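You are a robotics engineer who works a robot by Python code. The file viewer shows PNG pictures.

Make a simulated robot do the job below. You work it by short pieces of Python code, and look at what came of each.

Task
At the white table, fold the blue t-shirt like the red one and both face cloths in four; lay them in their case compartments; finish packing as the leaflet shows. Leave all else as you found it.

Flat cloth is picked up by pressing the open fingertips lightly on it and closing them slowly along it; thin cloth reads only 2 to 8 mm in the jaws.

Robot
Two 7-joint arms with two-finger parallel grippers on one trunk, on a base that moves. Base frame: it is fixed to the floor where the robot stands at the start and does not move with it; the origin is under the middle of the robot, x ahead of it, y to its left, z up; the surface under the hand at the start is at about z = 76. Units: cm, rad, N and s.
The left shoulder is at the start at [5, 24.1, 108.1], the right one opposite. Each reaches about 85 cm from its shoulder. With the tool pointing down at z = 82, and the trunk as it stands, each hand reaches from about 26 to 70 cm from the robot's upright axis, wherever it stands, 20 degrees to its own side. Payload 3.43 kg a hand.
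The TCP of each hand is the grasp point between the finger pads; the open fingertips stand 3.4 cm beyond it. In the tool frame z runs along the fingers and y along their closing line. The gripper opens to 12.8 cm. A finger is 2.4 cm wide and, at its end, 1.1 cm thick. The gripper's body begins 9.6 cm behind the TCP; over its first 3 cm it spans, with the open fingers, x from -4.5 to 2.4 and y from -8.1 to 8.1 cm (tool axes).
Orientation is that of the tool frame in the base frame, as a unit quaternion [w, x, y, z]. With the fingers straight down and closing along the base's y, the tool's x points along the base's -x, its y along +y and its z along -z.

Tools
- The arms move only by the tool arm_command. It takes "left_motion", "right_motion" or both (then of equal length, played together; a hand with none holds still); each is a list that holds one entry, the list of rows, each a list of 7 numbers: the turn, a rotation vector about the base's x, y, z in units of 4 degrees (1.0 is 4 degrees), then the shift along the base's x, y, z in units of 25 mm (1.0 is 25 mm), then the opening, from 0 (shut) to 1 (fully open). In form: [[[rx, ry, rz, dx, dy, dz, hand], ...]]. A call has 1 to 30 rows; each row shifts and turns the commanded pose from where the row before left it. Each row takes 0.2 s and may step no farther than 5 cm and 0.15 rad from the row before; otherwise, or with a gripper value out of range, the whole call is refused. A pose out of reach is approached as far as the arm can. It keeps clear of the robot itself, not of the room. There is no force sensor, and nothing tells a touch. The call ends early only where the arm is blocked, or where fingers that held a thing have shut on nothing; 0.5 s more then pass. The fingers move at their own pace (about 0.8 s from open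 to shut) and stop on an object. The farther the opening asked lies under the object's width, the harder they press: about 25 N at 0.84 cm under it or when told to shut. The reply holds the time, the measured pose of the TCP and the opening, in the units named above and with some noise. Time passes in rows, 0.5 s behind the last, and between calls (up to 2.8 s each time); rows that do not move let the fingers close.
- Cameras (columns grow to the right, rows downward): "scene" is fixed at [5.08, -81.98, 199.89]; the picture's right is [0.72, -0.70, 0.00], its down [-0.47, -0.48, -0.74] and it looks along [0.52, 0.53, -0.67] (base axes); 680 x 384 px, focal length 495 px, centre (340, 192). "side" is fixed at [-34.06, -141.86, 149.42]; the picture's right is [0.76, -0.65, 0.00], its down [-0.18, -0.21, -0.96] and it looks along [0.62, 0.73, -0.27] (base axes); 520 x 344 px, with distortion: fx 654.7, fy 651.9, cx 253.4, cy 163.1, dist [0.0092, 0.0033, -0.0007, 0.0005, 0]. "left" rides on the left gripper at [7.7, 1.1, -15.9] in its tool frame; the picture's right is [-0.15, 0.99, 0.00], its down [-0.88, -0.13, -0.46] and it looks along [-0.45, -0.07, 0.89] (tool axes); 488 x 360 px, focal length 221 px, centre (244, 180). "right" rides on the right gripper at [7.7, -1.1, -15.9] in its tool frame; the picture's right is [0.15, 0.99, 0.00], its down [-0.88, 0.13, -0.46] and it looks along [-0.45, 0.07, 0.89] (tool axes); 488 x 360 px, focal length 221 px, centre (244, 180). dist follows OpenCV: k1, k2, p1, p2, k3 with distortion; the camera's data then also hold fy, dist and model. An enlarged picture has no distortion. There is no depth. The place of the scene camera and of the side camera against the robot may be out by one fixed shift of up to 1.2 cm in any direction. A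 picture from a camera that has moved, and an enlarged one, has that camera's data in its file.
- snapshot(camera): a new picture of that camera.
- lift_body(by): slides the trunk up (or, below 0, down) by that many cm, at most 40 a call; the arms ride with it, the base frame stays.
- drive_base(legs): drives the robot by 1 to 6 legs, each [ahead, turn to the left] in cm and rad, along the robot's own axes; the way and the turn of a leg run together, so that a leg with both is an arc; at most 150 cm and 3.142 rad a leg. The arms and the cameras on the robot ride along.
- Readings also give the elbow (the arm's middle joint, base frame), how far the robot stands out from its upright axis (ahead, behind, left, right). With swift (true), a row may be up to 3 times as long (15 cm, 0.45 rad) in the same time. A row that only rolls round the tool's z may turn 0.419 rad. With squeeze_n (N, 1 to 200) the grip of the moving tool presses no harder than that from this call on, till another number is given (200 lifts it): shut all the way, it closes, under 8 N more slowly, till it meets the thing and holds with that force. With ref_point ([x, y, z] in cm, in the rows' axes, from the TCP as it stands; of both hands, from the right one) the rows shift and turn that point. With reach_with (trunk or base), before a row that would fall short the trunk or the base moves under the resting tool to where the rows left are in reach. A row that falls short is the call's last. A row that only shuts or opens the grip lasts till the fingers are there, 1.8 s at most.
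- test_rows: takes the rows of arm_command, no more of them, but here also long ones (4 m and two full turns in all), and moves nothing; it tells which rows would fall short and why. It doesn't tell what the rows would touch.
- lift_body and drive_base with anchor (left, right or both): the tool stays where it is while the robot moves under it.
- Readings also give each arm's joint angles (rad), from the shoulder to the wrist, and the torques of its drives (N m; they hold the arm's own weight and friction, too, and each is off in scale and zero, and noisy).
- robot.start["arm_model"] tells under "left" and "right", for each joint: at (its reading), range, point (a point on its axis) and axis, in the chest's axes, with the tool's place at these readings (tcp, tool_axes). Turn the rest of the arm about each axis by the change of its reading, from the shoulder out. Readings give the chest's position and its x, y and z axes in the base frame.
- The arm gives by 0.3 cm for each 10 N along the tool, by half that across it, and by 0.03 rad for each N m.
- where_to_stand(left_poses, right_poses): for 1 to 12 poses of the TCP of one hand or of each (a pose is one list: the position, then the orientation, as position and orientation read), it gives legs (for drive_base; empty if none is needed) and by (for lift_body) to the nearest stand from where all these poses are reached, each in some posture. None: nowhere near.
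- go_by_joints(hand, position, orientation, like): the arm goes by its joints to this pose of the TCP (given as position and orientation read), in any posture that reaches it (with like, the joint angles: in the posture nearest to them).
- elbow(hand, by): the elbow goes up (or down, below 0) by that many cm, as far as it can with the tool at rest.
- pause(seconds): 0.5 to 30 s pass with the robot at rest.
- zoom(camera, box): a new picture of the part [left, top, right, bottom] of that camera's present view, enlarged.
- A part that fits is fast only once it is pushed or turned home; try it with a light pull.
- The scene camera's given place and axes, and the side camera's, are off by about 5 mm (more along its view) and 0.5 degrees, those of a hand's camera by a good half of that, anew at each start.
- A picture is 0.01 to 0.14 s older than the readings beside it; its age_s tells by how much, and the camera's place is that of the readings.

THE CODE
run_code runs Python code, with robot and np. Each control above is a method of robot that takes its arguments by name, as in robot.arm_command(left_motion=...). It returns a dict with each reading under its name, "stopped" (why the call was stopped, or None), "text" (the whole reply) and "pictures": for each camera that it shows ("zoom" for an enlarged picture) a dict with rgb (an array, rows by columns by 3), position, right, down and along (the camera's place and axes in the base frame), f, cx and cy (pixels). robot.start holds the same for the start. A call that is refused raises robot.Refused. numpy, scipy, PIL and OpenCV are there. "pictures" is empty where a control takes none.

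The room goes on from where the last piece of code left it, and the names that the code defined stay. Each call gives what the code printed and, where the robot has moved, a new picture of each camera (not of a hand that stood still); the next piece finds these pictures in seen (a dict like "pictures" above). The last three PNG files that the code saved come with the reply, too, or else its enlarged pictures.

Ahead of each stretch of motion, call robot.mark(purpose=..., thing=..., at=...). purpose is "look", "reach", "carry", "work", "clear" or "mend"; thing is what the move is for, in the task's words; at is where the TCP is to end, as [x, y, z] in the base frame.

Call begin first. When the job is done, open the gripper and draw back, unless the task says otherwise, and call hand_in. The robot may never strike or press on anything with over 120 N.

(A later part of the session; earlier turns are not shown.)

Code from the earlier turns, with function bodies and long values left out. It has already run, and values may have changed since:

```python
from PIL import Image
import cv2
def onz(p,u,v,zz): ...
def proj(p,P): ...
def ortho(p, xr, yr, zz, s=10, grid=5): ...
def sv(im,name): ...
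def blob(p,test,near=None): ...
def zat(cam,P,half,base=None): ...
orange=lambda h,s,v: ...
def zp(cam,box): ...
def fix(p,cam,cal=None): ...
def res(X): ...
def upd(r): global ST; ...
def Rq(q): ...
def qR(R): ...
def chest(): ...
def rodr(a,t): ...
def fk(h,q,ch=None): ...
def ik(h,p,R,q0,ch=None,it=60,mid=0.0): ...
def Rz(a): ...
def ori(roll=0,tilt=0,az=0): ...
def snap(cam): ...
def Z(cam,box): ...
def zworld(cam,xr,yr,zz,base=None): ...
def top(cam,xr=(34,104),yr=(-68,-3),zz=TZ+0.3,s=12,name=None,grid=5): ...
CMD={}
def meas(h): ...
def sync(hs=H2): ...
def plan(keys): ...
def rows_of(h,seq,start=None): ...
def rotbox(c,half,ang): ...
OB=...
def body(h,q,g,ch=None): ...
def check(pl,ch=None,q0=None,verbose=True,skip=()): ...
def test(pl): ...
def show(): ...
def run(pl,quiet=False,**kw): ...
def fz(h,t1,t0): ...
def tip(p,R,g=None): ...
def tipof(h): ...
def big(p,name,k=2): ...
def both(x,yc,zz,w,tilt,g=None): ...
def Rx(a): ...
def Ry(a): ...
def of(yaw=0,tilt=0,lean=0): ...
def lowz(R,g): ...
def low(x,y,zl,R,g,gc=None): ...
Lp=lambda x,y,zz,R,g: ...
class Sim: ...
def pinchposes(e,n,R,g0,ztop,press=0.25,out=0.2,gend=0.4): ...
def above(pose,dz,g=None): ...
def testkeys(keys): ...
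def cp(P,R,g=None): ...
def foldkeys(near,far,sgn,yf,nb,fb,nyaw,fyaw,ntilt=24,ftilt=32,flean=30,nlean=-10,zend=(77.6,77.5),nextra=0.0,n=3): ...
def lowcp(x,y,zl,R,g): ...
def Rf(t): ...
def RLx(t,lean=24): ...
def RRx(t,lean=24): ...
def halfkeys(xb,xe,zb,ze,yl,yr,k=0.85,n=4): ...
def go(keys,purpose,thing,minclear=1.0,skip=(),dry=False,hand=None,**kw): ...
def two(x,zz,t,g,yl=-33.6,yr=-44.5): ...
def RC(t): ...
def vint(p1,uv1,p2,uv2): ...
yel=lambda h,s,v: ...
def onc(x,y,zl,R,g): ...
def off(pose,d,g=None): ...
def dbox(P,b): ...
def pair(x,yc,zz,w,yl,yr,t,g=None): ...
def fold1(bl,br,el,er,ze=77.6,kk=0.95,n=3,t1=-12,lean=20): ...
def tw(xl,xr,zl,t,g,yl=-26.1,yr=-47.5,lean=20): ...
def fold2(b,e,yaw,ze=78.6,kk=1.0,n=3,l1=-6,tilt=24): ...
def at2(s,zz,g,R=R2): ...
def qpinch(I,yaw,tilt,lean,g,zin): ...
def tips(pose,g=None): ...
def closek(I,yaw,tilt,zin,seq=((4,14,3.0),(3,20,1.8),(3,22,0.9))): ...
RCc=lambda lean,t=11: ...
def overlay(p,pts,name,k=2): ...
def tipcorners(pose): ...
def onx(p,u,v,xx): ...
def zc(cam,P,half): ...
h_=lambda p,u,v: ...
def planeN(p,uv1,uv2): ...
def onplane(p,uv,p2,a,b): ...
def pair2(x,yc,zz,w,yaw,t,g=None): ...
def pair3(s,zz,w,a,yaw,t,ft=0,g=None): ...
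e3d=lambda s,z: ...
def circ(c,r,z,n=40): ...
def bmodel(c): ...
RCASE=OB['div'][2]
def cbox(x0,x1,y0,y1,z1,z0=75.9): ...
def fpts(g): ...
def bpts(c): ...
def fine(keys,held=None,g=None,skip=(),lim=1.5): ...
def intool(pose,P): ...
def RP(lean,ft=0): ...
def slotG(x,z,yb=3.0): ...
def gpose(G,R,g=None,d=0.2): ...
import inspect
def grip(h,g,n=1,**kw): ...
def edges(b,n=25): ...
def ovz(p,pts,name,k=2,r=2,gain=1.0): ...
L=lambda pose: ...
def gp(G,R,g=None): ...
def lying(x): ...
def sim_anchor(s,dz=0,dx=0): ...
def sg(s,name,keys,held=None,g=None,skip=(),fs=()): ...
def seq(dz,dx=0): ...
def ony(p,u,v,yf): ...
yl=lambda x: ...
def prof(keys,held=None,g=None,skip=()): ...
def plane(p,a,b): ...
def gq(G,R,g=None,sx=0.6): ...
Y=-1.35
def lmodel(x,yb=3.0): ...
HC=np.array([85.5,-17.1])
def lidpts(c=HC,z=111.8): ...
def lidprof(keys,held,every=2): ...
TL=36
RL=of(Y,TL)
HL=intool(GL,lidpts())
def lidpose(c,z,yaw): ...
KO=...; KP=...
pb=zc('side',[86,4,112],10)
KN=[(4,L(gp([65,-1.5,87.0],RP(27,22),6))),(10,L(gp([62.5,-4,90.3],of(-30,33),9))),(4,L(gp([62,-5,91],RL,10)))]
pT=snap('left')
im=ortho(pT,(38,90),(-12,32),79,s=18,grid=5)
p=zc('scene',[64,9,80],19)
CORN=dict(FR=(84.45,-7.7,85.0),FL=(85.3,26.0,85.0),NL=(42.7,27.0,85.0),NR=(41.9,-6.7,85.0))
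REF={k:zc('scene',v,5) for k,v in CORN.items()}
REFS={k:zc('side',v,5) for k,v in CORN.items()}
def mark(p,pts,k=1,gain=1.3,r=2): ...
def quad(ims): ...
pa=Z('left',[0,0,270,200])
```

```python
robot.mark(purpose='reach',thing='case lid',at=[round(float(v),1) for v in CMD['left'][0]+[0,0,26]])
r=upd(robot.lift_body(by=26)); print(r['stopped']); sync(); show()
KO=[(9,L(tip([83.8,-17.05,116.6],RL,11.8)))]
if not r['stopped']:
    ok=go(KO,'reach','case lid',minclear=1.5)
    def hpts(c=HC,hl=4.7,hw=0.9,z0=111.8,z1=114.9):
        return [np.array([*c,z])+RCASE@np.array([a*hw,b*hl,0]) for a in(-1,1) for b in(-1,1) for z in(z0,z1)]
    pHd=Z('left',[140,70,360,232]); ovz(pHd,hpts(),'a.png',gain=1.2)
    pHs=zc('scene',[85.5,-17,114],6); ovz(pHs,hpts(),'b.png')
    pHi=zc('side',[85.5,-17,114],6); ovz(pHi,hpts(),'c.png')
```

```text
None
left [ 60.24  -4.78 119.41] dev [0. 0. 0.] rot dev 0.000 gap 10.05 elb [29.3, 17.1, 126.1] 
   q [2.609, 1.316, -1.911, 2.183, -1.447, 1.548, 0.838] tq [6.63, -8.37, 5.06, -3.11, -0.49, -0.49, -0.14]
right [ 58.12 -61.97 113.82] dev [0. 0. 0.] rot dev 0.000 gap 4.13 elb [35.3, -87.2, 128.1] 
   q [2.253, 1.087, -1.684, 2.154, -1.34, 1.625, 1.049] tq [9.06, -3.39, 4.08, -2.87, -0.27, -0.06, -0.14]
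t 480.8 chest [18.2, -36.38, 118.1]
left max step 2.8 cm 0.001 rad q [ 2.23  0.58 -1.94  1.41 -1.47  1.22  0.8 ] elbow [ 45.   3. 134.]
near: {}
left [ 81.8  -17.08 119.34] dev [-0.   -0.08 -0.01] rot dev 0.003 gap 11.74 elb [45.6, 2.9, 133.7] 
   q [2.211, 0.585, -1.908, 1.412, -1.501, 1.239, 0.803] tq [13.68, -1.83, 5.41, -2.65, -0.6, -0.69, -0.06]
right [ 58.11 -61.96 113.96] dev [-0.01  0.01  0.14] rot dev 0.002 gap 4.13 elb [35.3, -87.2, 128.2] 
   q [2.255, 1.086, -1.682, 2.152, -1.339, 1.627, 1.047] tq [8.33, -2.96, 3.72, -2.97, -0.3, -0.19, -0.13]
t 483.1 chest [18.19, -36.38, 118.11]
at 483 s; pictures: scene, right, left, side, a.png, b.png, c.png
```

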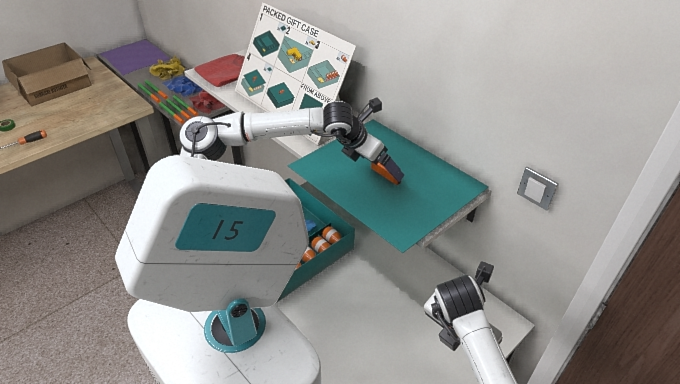

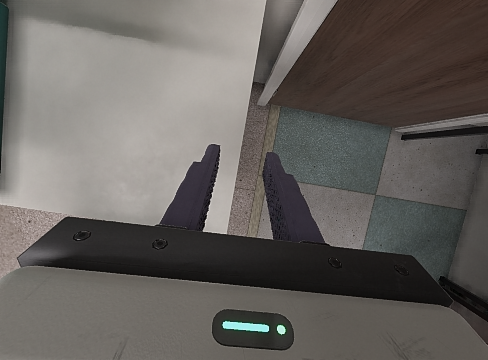

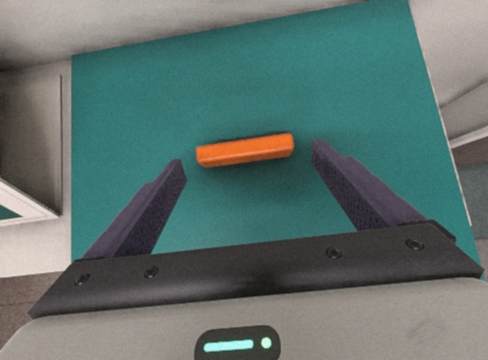

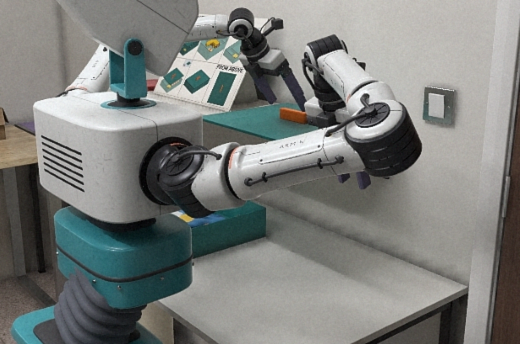

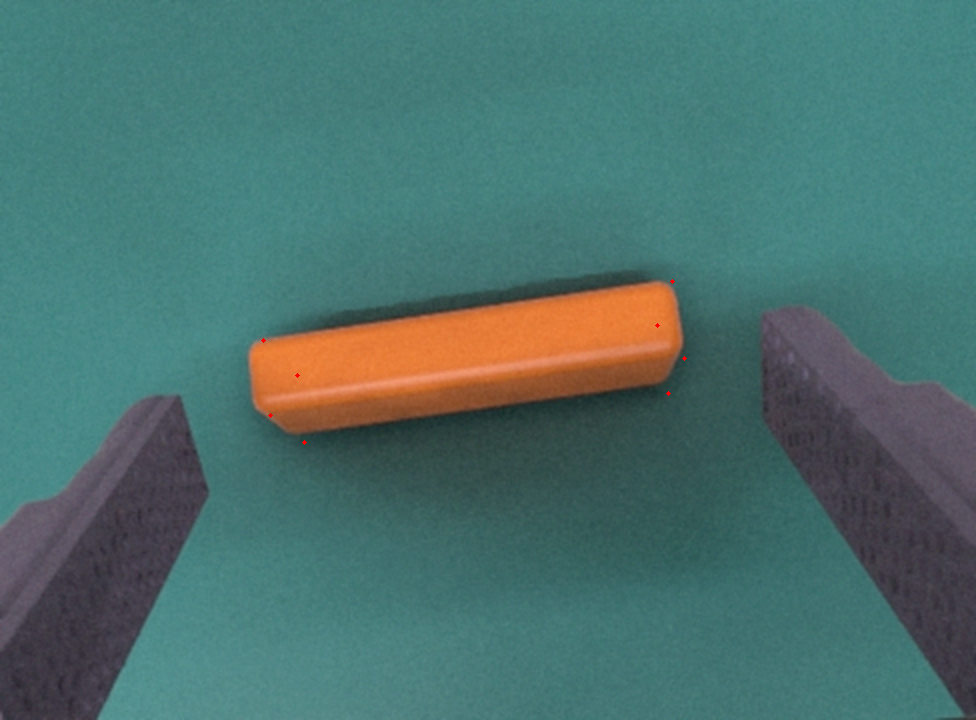

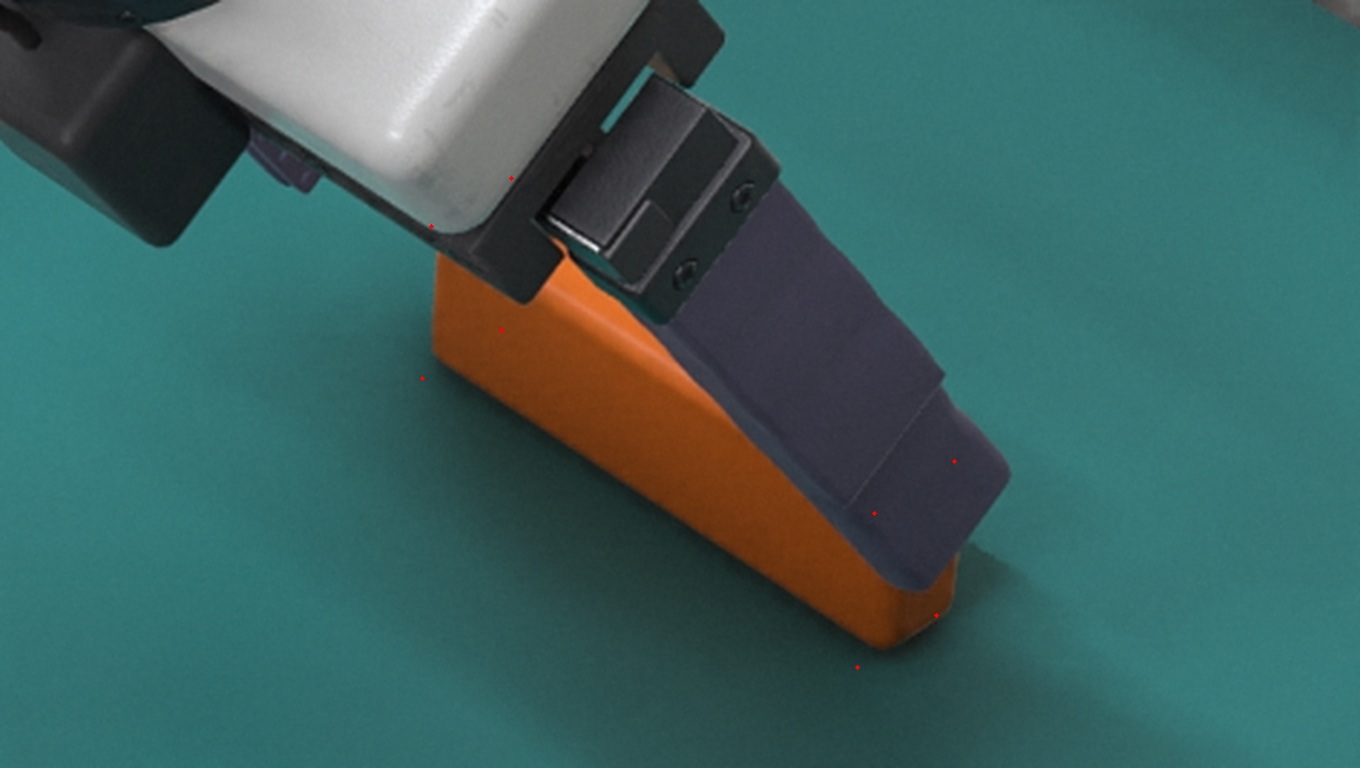

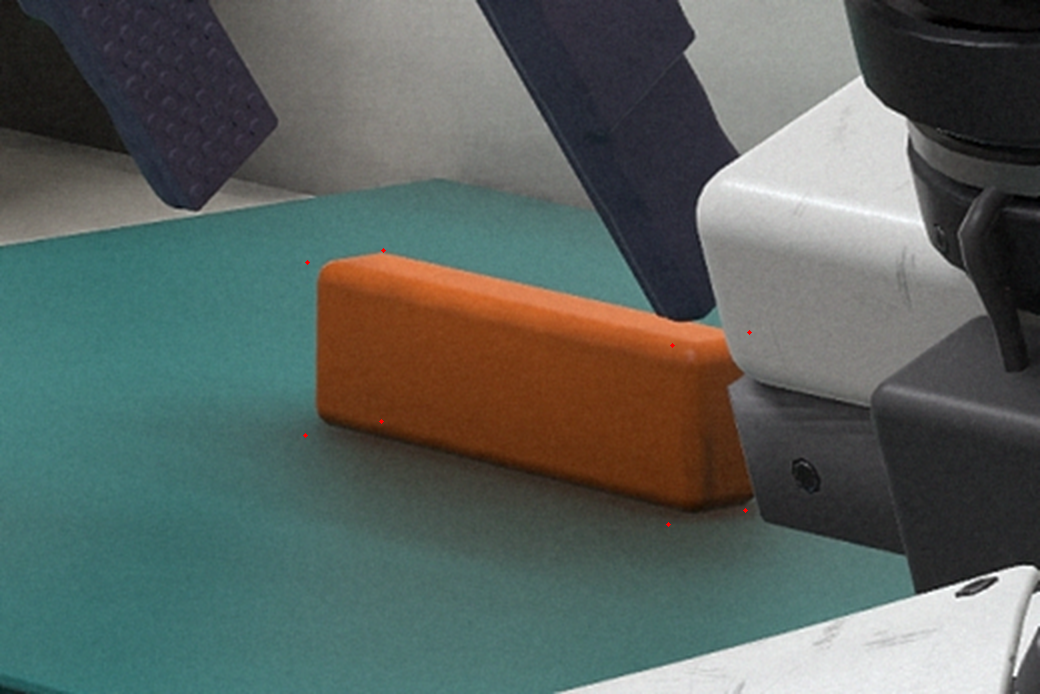

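```python
pF=snap('left')
def tealmask(p):
    a=p['rgb'].astype(float); return (a[...,1]-a[...,0])
def edgefit(p,A,B,z,n=40,w=1.2,score=None,show=None):
    "find the teal/non-teal edge near the world segment A-B (teal on the left of A->B), on plane z"
    from scipy.ndimage import map_coordinates,gaussian_filter
    S=gaussian_filter(tealmask(p) if score is None else score,0.7); A=np.array(A,float);B=np.array(B,float); d=(B-A)/np.linalg.norm(B-A); nrm=np.array([d[1],-d[0]])
    out=[]; s=np.linspace(-w,w,121)
    for t in np.linspace(0,1,n):
        c=A+(B-A)*t; P=np.c_[c[None]+s[:,None]*nrm,np.full(len(s),z)]; uv=proj(p,P)
        if uv.min()<1 or uv[:,0].max()>S.shape[1]-2 or uv[:,1].max()>S.shape[0]-2: continue
        v=map_coordinates(S,[uv[:,1]-0.5,uv[:,0]-0.5],order=1); hi,lo=v[:15].mean(),v[-15:].mean()
        if hi-lo<15: continue
        k=np.where(v<(hi+lo)/2)[0]
        if len(k) and k[0]>0: out.append(c+nrm*s[k[0]])
    out=np.array(out)
    if len(out)<4: return None
    for _ in range(3):
        m=out.mean(0); u=np.linalg.svd(out-m)[2][0]; u*=np.sign(u@d); r=(out-m)@np.array([u[1],-u[0]]); keep=np.abs(r)<max(0.06,2*r.std()); out=out[keep]
    return m.round(2),round(float(np.degrees(np.arctan2(u[1],u[0]))),2),len(out),round(float(r.std()),3)
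for z in(111.8,112.0):
    print(z,'far',edgefit(pF,(102,-36),(103,2),z),'left',edgefit(pF,(101,3.9),(79,4.4),z),'right',edgefit(pF,(78,-38.3),(100,-38.9),z))
for nm,uv,z in[('L',(249,375),114.7),('R',(682,325),114.7),('far',(460,312),114.9),('nearbot',(480,409),111.95)]: print(nm,onz(pHd,uv[0]/2,uv[1]/2,z).round(2))
```

```text
111.8 far (array([102.68, -13.59]), 88.75, 33, 0.017) left (array([90.01,  4.45]), 179.08, 40, 0.01) right (array([ 89.01, -38.31]), -1.29, 40, 0.011)
112.0 far (array([102.51, -13.1 ]), 88.74, 32, 0.016) left (array([90.  ,  4.26]), 179.08, 40, 0.009) right (array([ 89.01, -38.14]), -1.3, 40, 0.013)
L [ 85.81 -11.94 114.7 ]
R [ 85.32 -21.9  114.7 ]
far [ 86.41 -17.01 114.9 ]
nearbot [ 84.81 -17.03 111.95]
at 483 s; pictures: none, as the robot has not moved
```

```python
HC=np.array([85.64,-16.88]); Y=-1.2; RL=of(Y,TL)
GL=tip([HC[0]+0.6,HC[1],113.05],RL,11.4)
ok=go([(5,L(GL))],'reach','case lid',skip=('lid',),minclear=1.0)
dev=meas('left')[0]-CMD['left'][0]
if ok and np.abs(dev).max()<0.3:
    grip('left',0,squeeze_n=45); show()
pHd=Z('left',[140,70,360,232]); ovz(pHd,hpts(HC,4.9),'a.png',gain=1.2)
pHs=zc('scene',[85.5,-17,114],6); ovz(pHs,hpts(HC,4.9),'b.png')
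pHi=zc('side',[85.5,-17,114],6); ovz(pHi,hpts(HC,4.9),'c.png')
pF=snap('left'); z=111.9
print(z,'far',edgefit(pF,(102,-36),(103,2),z),'left',edgefit(pF,(101,3.9),(79,4.4),z),'right',edgefit(pF,(78,-38.3),(100,-38.9),z))
```

```text
left max step 0.9 cm 0.001 rad q [ 2.14  0.56 -1.93  1.36 -1.54  1.17  0.79] elbow [ 47.   2. 132.]
near: {('left', 'shelf'): (1.7, 4, 'finger')}
left [ 84.28 -16.81 115.83] dev [0.04 0.03 0.03] rot dev 0.004 gap 11.46 elb [47.0, 2.1, 132.4] 
   q [2.149, 0.555, -1.955, 1.358, -1.524, 1.155, 0.798] tq [14.34, -2.34, 5.38, -2.59, -0.61, -0.52, -0.07]
right [ 58.11 -61.96 113.97] dev [-0.01  0.01  0.15] rot dev 0.002 gap 4.13 elb [35.3, -87.2, 128.2] 
   q [2.255, 1.086, -1.682, 2.152, -1.337, 1.627, 1.047] tq [8.35, -3.72, 3.93, -2.58, -0.38, -0.1, -0.14]
t 484.6 chest [18.19, -36.37, 118.1]
None gap 9.97
left [ 84.27 -16.86 115.9 ] dev [ 0.03 -0.02  0.1 ] rot dev 0.003 gap 9.97 elb [47.0, 2.1, 132.4] 
   q [2.149, 0.555, -1.953, 1.358, -1.522, 1.157, 0.798] tq [14.05, -1.76, 5.67, -2.8, -0.5, -0.61, -0.11]
right [ 58.12 -61.97 113.97] dev [0.   0.   0.15] rot dev 0.003 gap 4.13 elb [35.3, -87.2, 128.2] 
   q [2.255, 1.086, -1.682, 2.152, -1.337, 1.627, 1.047] tq [8.61, -3.42, 3.5, -2.48, -0.34, -0.1, -0.12]
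t 485.7 chest [18.2, -36.38, 118.09]
111.9 far (array([102.61, -10.18]), 88.76, 26, 0.015) left (array([90.01,  4.39]), 178.85, 40, 0.015) right (array([ 95.22, -38.16]), -1.11, 16, 0.008)
at 486 s; pictures: scene, left, side, a.png, b.png, c.png
```

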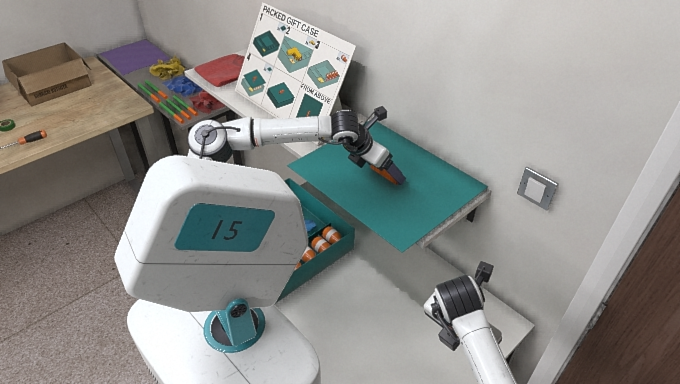

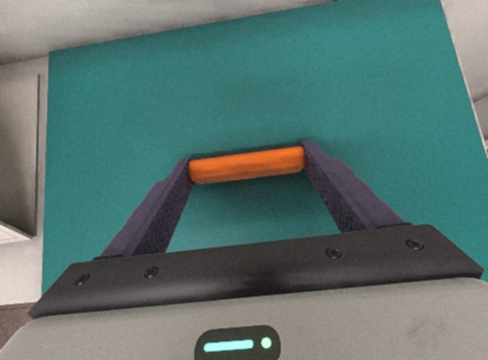

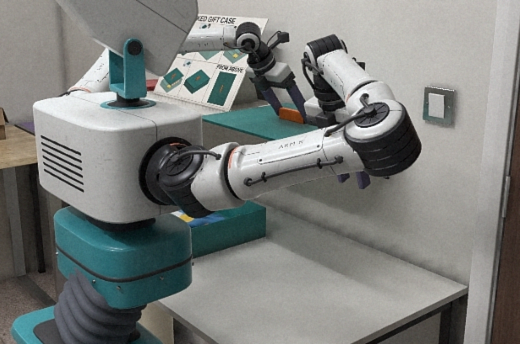

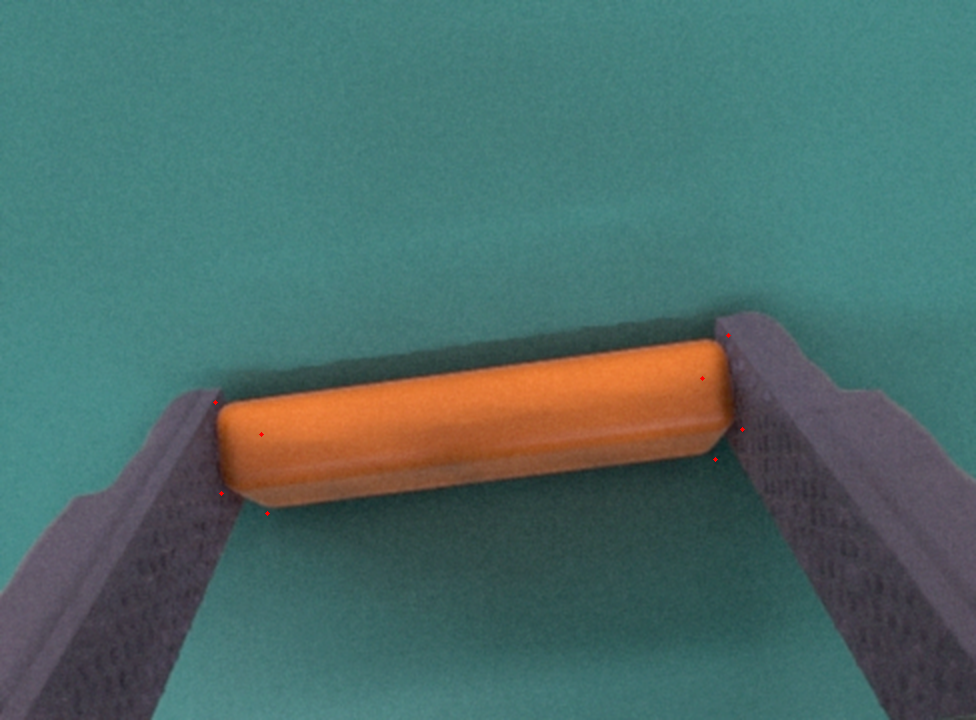

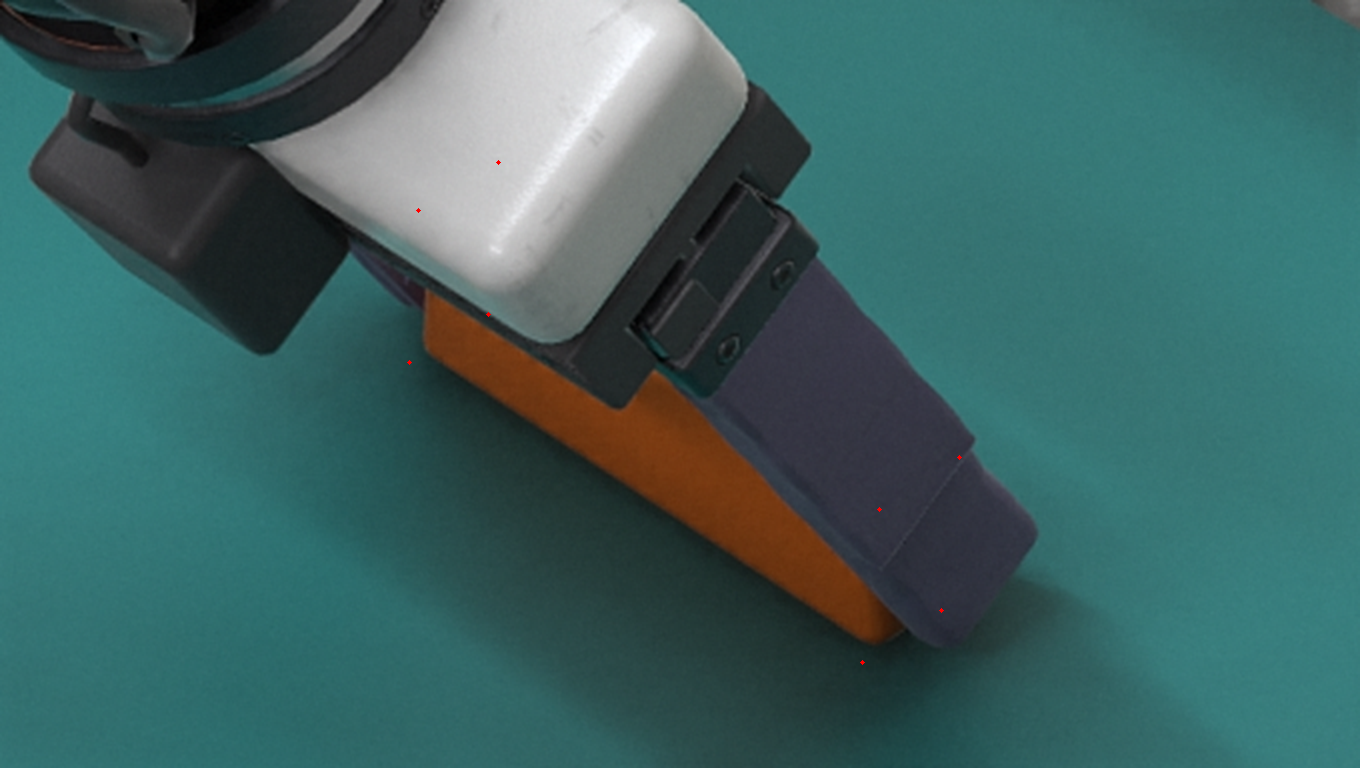

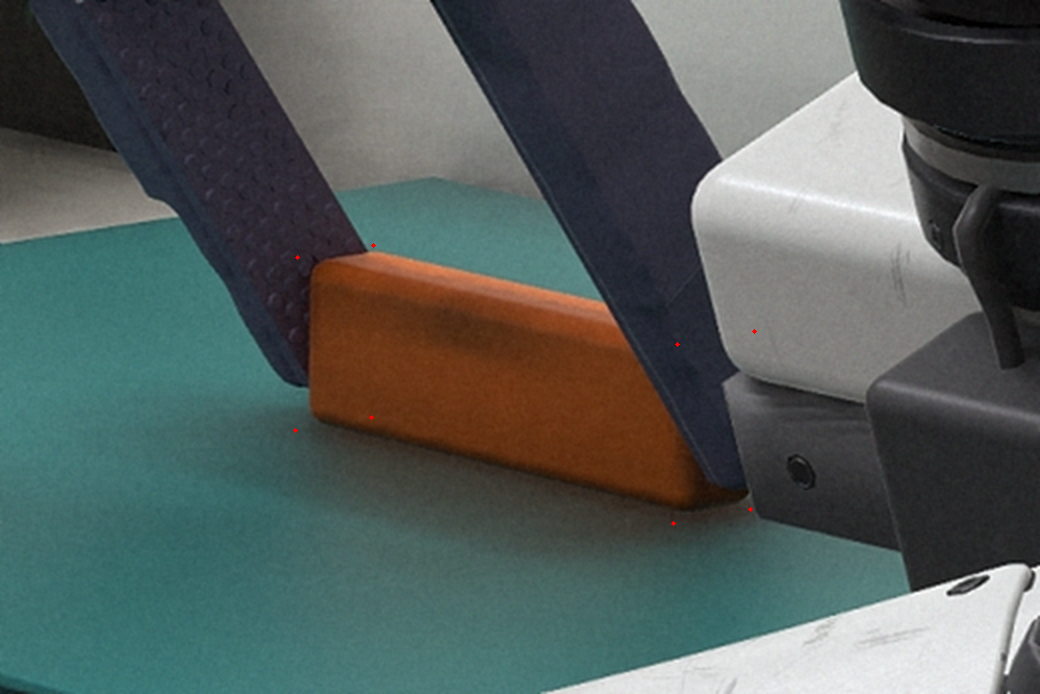

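```python
HC=np.array([85.6,-16.78]); LZ=111.9
GM=meas('left'); HL=intool(GM,lidpts(HC,LZ))
def lidpose(c,z,yaw,tilt=np.eye(3)):
    M=tilt@Rz(yaw-Y); return (np.array([*c,z])+M@(GM[0]-np.array([*HC,LZ])),M@GM[1],None)
def lidnow():
    p,R=meas('left'); M=R@GM[1].T; return p-M@(GM[0]-np.array([*HC,LZ])),M
def lidcorners(hx=16.88,hy=21.25):
    c,M=lidnow(); return [c+M@Rz(Y)@np.array([a*hx,b*hy,0]) for a,b in((1,1),(1,-1),(-1,-1),(-1,1))]
pF0=pF
OB.pop('lid',None)
ok=go([(5,L(lidpose(HC+[-1.0,0],LZ+2.0,Y)))],'carry','case lid',minclear=1.0)
print(lidnow()[0].round(2))
pF=snap('left'); 
d=np.abs(tealmask(pF)-tealmask(pF0)); sv(np.hstack([mark(pF0,[]),mark(pF,lidcorners())]),'a.png')
C4=lidcorners(); sv(quad([mark(zc('scene',c,4),[c]) for c in C4]),'b.png'); sv(quad([mark(zc('side',c,4),[c]) for c in C4]),'c.png')
```

```text
left max step 0.5 cm 0.001 rad q [ 2.19  0.56 -1.94  1.37 -1.5   1.2   0.79] elbow [ 46.   2. 133.]
near: {('left', 'shelf'): (2.1, 0, 'finger')}
left [ 83.34 -16.84 117.93] dev [0.07 0.02 0.03] rot dev 0.004 gap 9.97 elb [46.4, 2.3, 133.2] 
   q [2.185, 0.56, -1.934, 1.363, -1.499, 1.203, 0.787] tq [16.11, -1.56, 7.01, -3.89, -0.88, -1.04, -0.12]
right [ 58.15 -61.96 113.96] dev [0.03 0.01 0.14] rot dev 0.002 gap 4.13 elb [35.3, -87.2, 128.2] 
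   q [2.255, 1.086, -1.682, 2.152, -1.337, 1.627, 1.047] tq [8.2, -3.47, 3.65, -2.57, -0.37, -0.08, -0.1]
t 487.0 chest [18.23, -36.37, 118.09]
[ 84.65 -16.76 113.92]
at 487 s; pictures: scene, left, side, a.png, b.png, c.png
```

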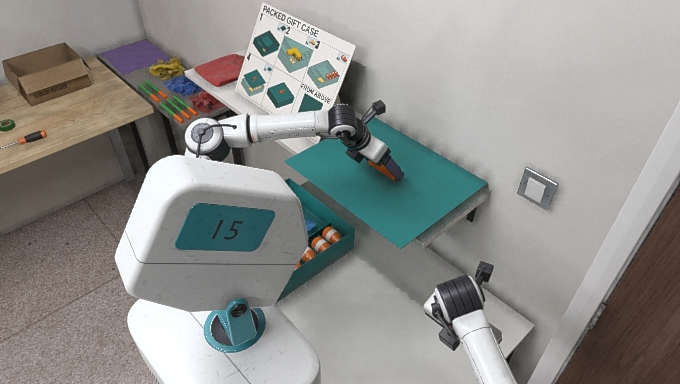

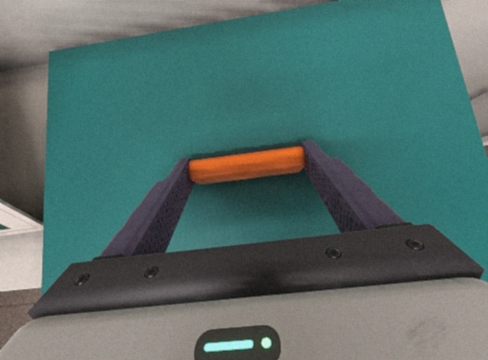

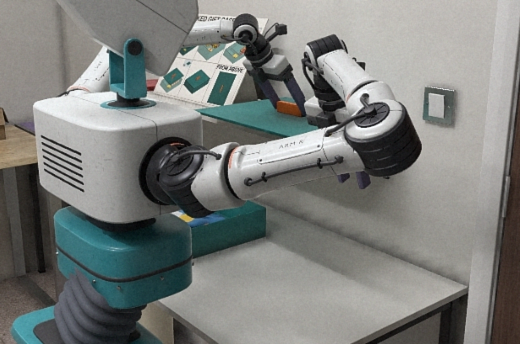

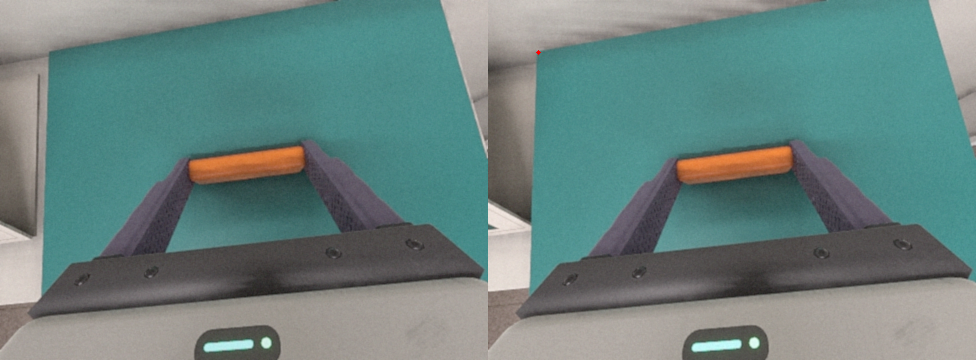

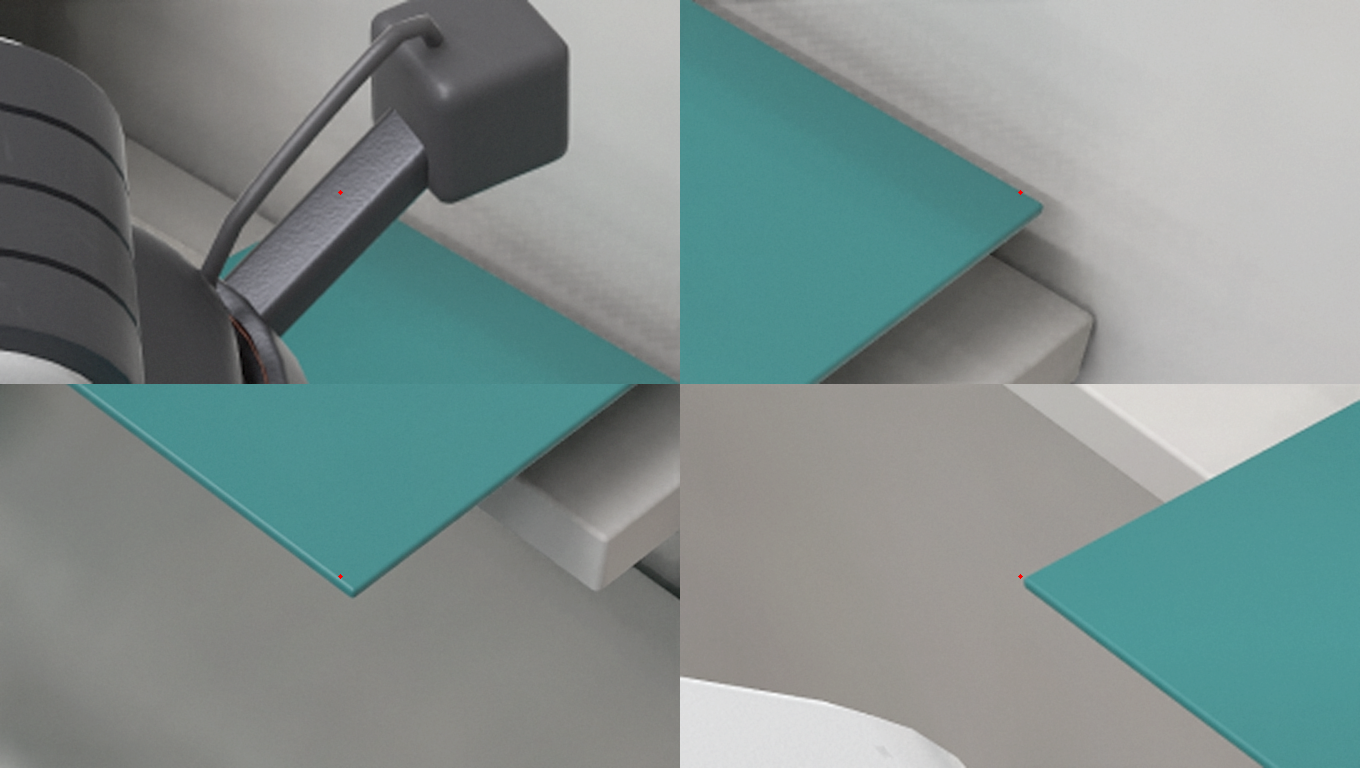

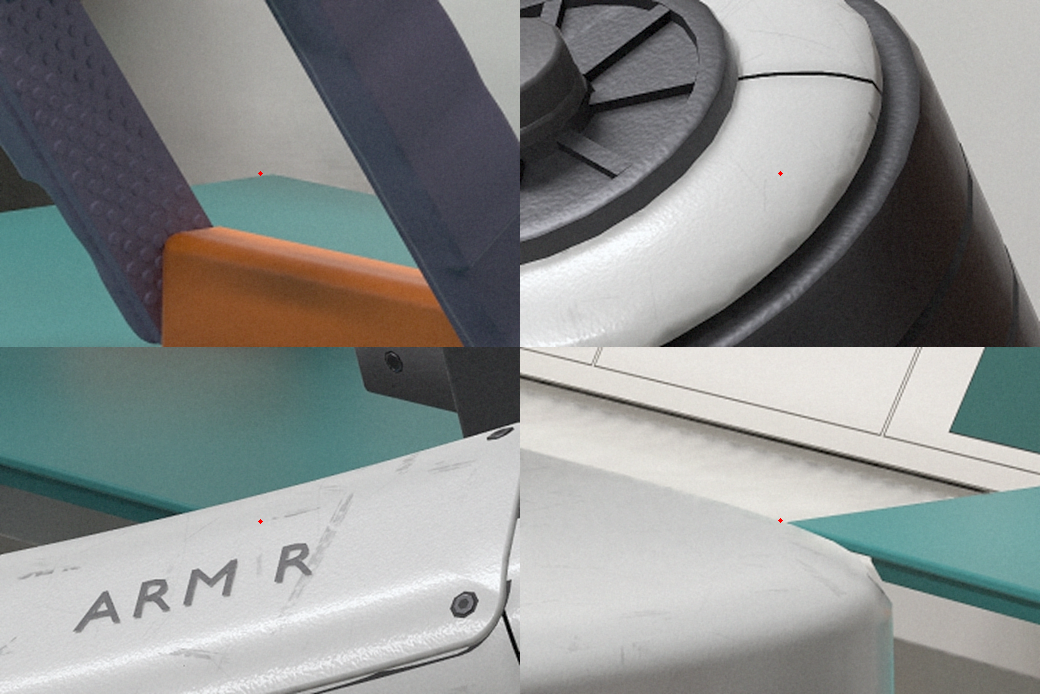

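```python
src=inspect.getsource(lidprof).replace("(np.array([92,25,125.]),np.array([11,19,14.]),RCASE)","(np.array([92.7,25.2,125.]),np.array([10,19,14.]),RCASE)")
exec(src)
KQ=[(10,L(lidpose((65,-16.5),113.9,Y))),(7,L(lidpose((56,-8),113.6,Y)))]
lidprof(KQ,HL,1)
print(testkeys(KQ))
```

```text
0 [ 82.8 -16.9 115.3] arm 17.9 right 21.5 trunk 31.7 head 27.1 shelf 2.1 stand 1.9 | arm-head 16.9 arm-shelf 3.8 step 2.3 0.000 [ 2.22  0.61 -1.94  1.49 -1.52  1.21  0.85] e0.0
1 [ 80.6 -16.9 115.3] arm 17.9 right 21.0 trunk 29.4 head 25.1 shelf 2.1 stand 1.9 | arm-head 16.4 arm-shelf 3.8 step 2.2 0.000 [ 2.26  0.66 -1.94  1.59 -1.52  1.23  0.91] e0.0
2 [ 78.4 -16.9 115.3] arm 17.9 right 20.7 trunk 27.3 head 23.1 shelf 2.1 stand 1.9 | arm-head 15.4 arm-shelf 3.8 step 2.2 0.000 [ 2.29  0.7  -1.94  1.68 -1.53  1.25  0.96] e0.0
3 [ 76.3 -16.9 115.3] arm 17.9 right 20.6 trunk 25.2 head 21.3 shelf 2.1 stand 2.0 | arm-head 14.3 arm-shelf 3.8 step 2.1 0.000 [ 2.32  0.74 -1.94  1.77 -1.53  1.26  1.  ] e0.0
4 [ 74.3 -16.8 115.3] arm 17.9 right 20.6 trunk 23.2 head 19.7 shelf 2.1 stand 2.0 | arm-head 13.0 arm-shelf 3.9 step 2.0 0.000 [ 2.35  0.77 -1.94  1.85 -1.53  1.28  1.04] e0.0
5 [ 72.4 -16.8 115.3] arm 17.8 right 20.6 trunk 21.2 head 18.1 shelf 2.1 stand 2.0 | arm-head 11.7 arm-shelf 4.8 step 1.9 0.000 [ 2.38  0.8  -1.94  1.92 -1.53  1.3   1.08] e0.0
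6 [ 70.6 -16.8 115.3] arm 17.8 right 20.6 trunk 19.4 head 16.7 shelf 2.1 stand 2.0 | arm-head 10.1 arm-shelf 5.9 step 1.8 0.000 [ 2.41  0.83 -1.93  1.98 -1.52  1.32  1.11] e0.0
7 [ 68.8 -16.7 115.3] arm 17.7 right 20.6 trunk 17.6 head 15.4 shelf 2.1 stand 2.0 | arm-head 8.4 arm-shelf 7.0 step 1.8 0.000 [ 2.44  0.86 -1.92  2.04 -1.51  1.34  1.15] e0.0
8 [ 67.1 -16.7 115.3] arm 17.3 right 20.6 trunk 16.0 head 14.3 shelf 2.1 stand 2.0 | arm-head 6.9 arm-shelf 8.4 step 1.7 0.000 [ 2.46  0.88 -1.92  2.1  -1.5   1.36  1.17] e0.0
9 [ 65.6 -16.6 115.3] arm 16.3 right 20.6 trunk 14.4 head 13.4 shelf 2.1 stand 2.0 | arm-head 5.6 arm-shelf 9.7 step 1.6 0.000 [ 2.49  0.91 -1.91  2.15 -1.48  1.38  1.2 ] e0.0
10 [ 64.1 -16.3 115.3] arm 15.5 right 20.9 trunk 12.9 head 12.6 shelf 2.1 stand 2.2 | arm-head 4.5 arm-shelf 11.0 step 1.5 0.000 [ 2.51  0.94 -1.9   2.2  -1.47  1.4   1.22] e0.0
11 [ 62.6 -15.6 115.3] arm 14.6 right 21.6 trunk 11.4 head 12.1 shelf 2.1 stand 3.0 | arm-head 3.8 arm-shelf 12.3 step 1.6 0.000 [ 2.54  0.98 -1.89  2.24 -1.45  1.42  1.22] e0.0
12 [ 61.3 -14.5 115.2] arm 13.7 right 22.7 trunk 10.1 head 11.7 shelf 2.0 stand 4.2 | arm-head 3.8 arm-shelf 13.6 step 1.8 0.000 [ 2.56  1.04 -1.89  2.29 -1.43  1.45  1.21] e0.0
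13 [ 60.  -13.1 115.2] arm 12.8 right 24.0 trunk 8.7 head 11.4 shelf 2.0 stand 5.5 | arm-head 4.4 arm-shelf 14.8 step 1.9 0.000 [ 2.59  1.1  -1.88  2.32 -1.42  1.48  1.18] e0.0
14 [ 58.7 -11.5 115.1] arm 12.0 right 25.6 trunk 7.5 head 11.4 shelf 1.9 stand 6.7 | arm-head 5.5 arm-shelf 16.0 step 2.0 0.000 [ 2.62  1.18 -1.88  2.36 -1.4   1.51  1.14] e0.0
15 [ 57.6  -9.8 115.1] arm 11.1 right 27.2 trunk 6.4 head 11.4 shelf 2.1 stand 7.9 | arm-head 7.0 arm-shelf 17.1 step 2.0 0.000 [ 2.64  1.26 -1.87  2.38 -1.39  1.55  1.1 ] e0.0
16 [ 56.6  -8.1 115. ] arm 9.9 right 28.8 trunk 5.3 head 11.5 shelf 2.7 stand 9.0 | arm-head 8.5 arm-shelf 18.2 step 2.0 0.000 [ 2.67  1.34 -1.86  2.4  -1.38  1.6   1.04] e0.0
every row is in reach
at 487 s; pictures: scene, side
```

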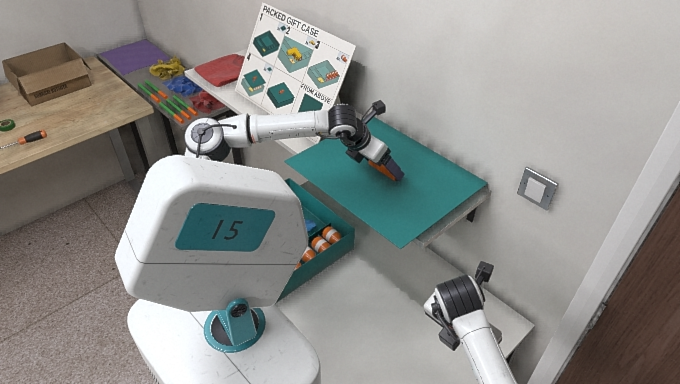

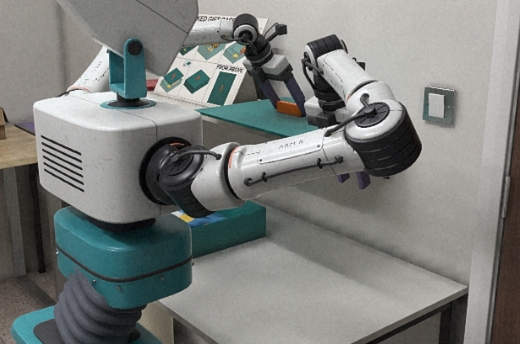

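```python
KQ=[(2,L(lidpose((82.8,-16.78),113.9,Y))),(9,L(lidpose((65,-16.5),113.9,Y))),(5,L(lidpose((57.4,-9.6),113.6,Y))),(2,L(lidpose((56.1,-7.8),113.3,Y)))]
ok=go(KQ,'carry','case lid',minclear=1.0)
print(lidnow()[0].round(2))
pF=snap('left'); c,h,R=OB['shelf']; se=[c+R@np.array([-h[0],t,h[2]]) for t in np.linspace(-54,54,60)]
ovz(pF,lidcorners()+se,'a.png')
```

```text
left max step 2.4 cm 0.000 rad q [ 2.66  1.35 -1.87  2.41 -1.39  1.6   1.04] elbow [ 28.  17. 125.]
near: {('left', 'shelf'): (3.7, 2, 'finger')}
left [ 54.77  -7.91 117.36] dev [ 0.   -0.03  0.06] rot dev 0.002 gap 9.97 elb [28.5, 17.5, 125.4] 
   q [2.627, 1.353, -1.831, 2.407, -1.391, 1.604, 1.042] tq [5.68, -7.86, 4.85, -4.54, -1.26, -0.87, -0.07]
right [ 58.14 -61.96 113.96] dev [0.02 0.01 0.14] rot dev 0.003 gap 4.13 elb [35.3, -87.2, 128.2] 
   q [2.253, 1.087, -1.682, 2.154, -1.339, 1.625, 1.047] tq [8.75, -3.86, 3.93, -2.45, -0.37, -0.11, -0.07]
t 491.1 chest [18.22, -36.37, 118.17]
[ 56.09  -7.83 113.36]
at 491 s; pictures: scene, left, side, a.png
```

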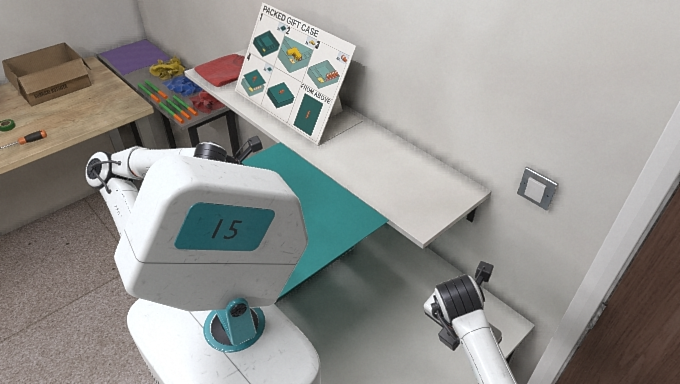

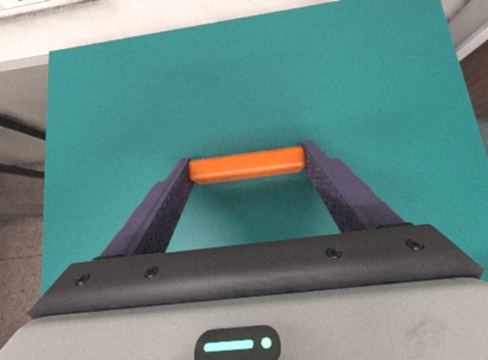

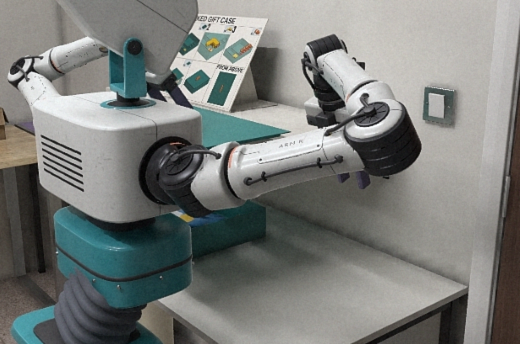

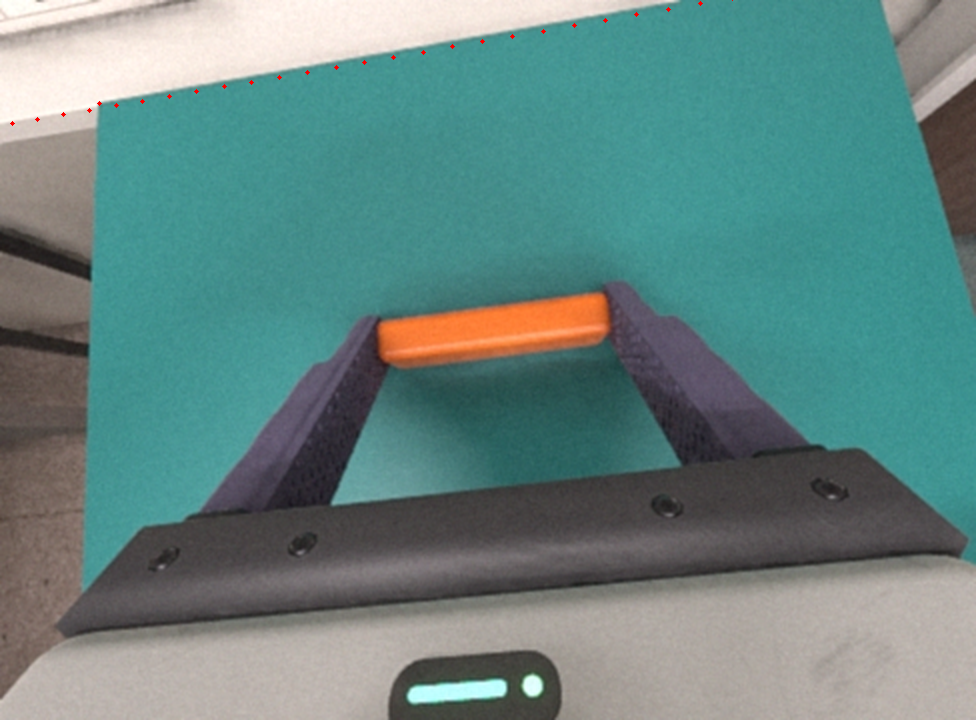

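```python
CC=np.array([63.55,9.6]); YC=-1.35
with Sim() as s:
    s.lift(-24)
    KS=[(2,L(lidpose((56.6,-6.8),89.3,Y+4))),(14,L(lidpose(CC+[-0.4,-0.9],87.8,YC+86))),(3,L(lidpose(CC,86.8,YC+90)))]
    lidprof(KS,HL,2); s.go(KS)
robot.mark(purpose='carry',thing='case lid',at=[round(float(v),1) for v in CMD['left'][0]-[0,0,24]])
r=upd(robot.lift_body(by=-24)); print(r['stopped']); sync(); CMD['left']=(*CMD['left'][:2],0); show(); print(lidnow()[0].round(2))
pF=snap('left'); ovz(pF,lidcorners(),'a.png')
```

```text
0 [56.9 -7.5 90.7] arm 9.5 right 29.4 trunk 6.2 head 11.9 shelf 19.9 stand 23.6 | arm-head 8.8 arm-shelf 21.0 step 0.5 0.035 [ 2.62  1.35 -1.84  2.4  -1.41  1.62  1.07] e0.0
2 [57.5 -6.  90.7] arm 8.9 right 29.5 trunk 8.1 head 12.0 shelf 19.9 stand 23.9 | arm-head 8.1 arm-shelf 20.1 step 0.8 0.102 [ 2.62  1.31 -1.86  2.39 -1.45  1.66  1.2 ] e0.0
4 [58.5 -3.8 90.6] arm 8.1 right 28.6 trunk 10.8 head 13.4 shelf 20.0 stand 23.8 | arm-head 7.6 arm-shelf 18.7 step 1.2 0.102 [ 2.6   1.25 -1.9   2.35 -1.52  1.73  1.37] e0.0
6 [59.6 -1.1 90.5] arm 7.6 right 30.0 trunk 13.4 head 15.5 shelf 20.1 stand 23.0 | arm-head 8.2 arm-shelf 16.9 step 1.4 0.102 [ 2.58  1.2  -1.94  2.28 -1.58  1.79  1.52] e0.0
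8 [60.7  1.8 90.3] arm 7.4 right 32.9 trunk 15.6 head 18.2 shelf 20.3 stand 22.3 | arm-head 10.1 arm-shelf 14.9 step 1.5 0.102 [ 2.54  1.15 -1.99  2.19 -1.63  1.84  1.64] e0.0
10 [61.8  4.5 90. ] arm 7.4 right 37.9 trunk 17.0 head 20.6 shelf 20.6 stand 22.4 | arm-head 12.9 arm-shelf 12.9 step 1.4 0.102 [ 2.51  1.1  -2.04  2.08 -1.66  1.88  1.76] e0.0
12 [62.7  6.9 89.7] arm 8.2 right 44.1 trunk 16.5 head 21.7 shelf 20.9 stand 22.7 | arm-head 16.1 arm-shelf 10.9 step 1.2 0.102 [ 2.46  1.04 -2.08  1.95 -1.68  1.92  1.87] e0.0
14 [63.2  8.7 89.4] arm 9.6 right 49.2 trunk 14.4 head 21.3 shelf 21.2 stand 23.0 | arm-head 19.3 arm-shelf 9.3 step 0.9 0.102 [ 2.42  0.97 -2.11  1.82 -1.67  1.96  1.99] e0.0
16 [63.5  9.6 89. ] arm 11.3 right 50.6 trunk 13.5 head 20.5 shelf 21.7 stand 23.5 | arm-head 20.7 arm-shelf 7.5 step 0.5 0.023 [ 2.38  0.94 -2.12  1.73 -1.66  1.98  2.06] e0.0
18 [63.7 10.2 88.2] arm 12.2 right 50.9 trunk 13.6 head 20.7 shelf 22.4 stand 24.2 | arm-head 21.4 arm-shelf 6.6 step 0.5 0.023 [ 2.36  0.93 -2.13  1.7  -1.66  1.97  2.09] e0.0
left max step 1.5 cm 0.102 rad q [ 2.36  0.93 -2.13  1.7  -1.66  1.97  2.09] elbow [ 39.  11. 108.]
near: {}
None
left [54.82 -7.85 93.4 ] dev [0. 0. 0.] rot dev 0.000 gap 9.97 elb [28.7, 17.5, 101.3] 
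   q [2.599, 1.353, -1.799, 2.403, -1.393, 1.613, 1.04] tq [5.83, -6.92, 4.97, -4.02, -1.26, -0.86, -0.08]
right [ 58.12 -61.94  90.03] dev [0. 0. 0.] rot dev 0.000 gap 4.13 elb [35.3, -87.2, 104.2] 
   q [2.255, 1.086, -1.681, 2.152, -1.337, 1.628, 1.049] tq [8.12, -2.79, 3.4, -2.38, -0.44, -0.16, -0.06]
t 494.5 chest [18.22, -36.37, 94.13]
[56.14 -7.77 89.4 ]
at 494 s; pictures: scene, right, left, side, a.png
```

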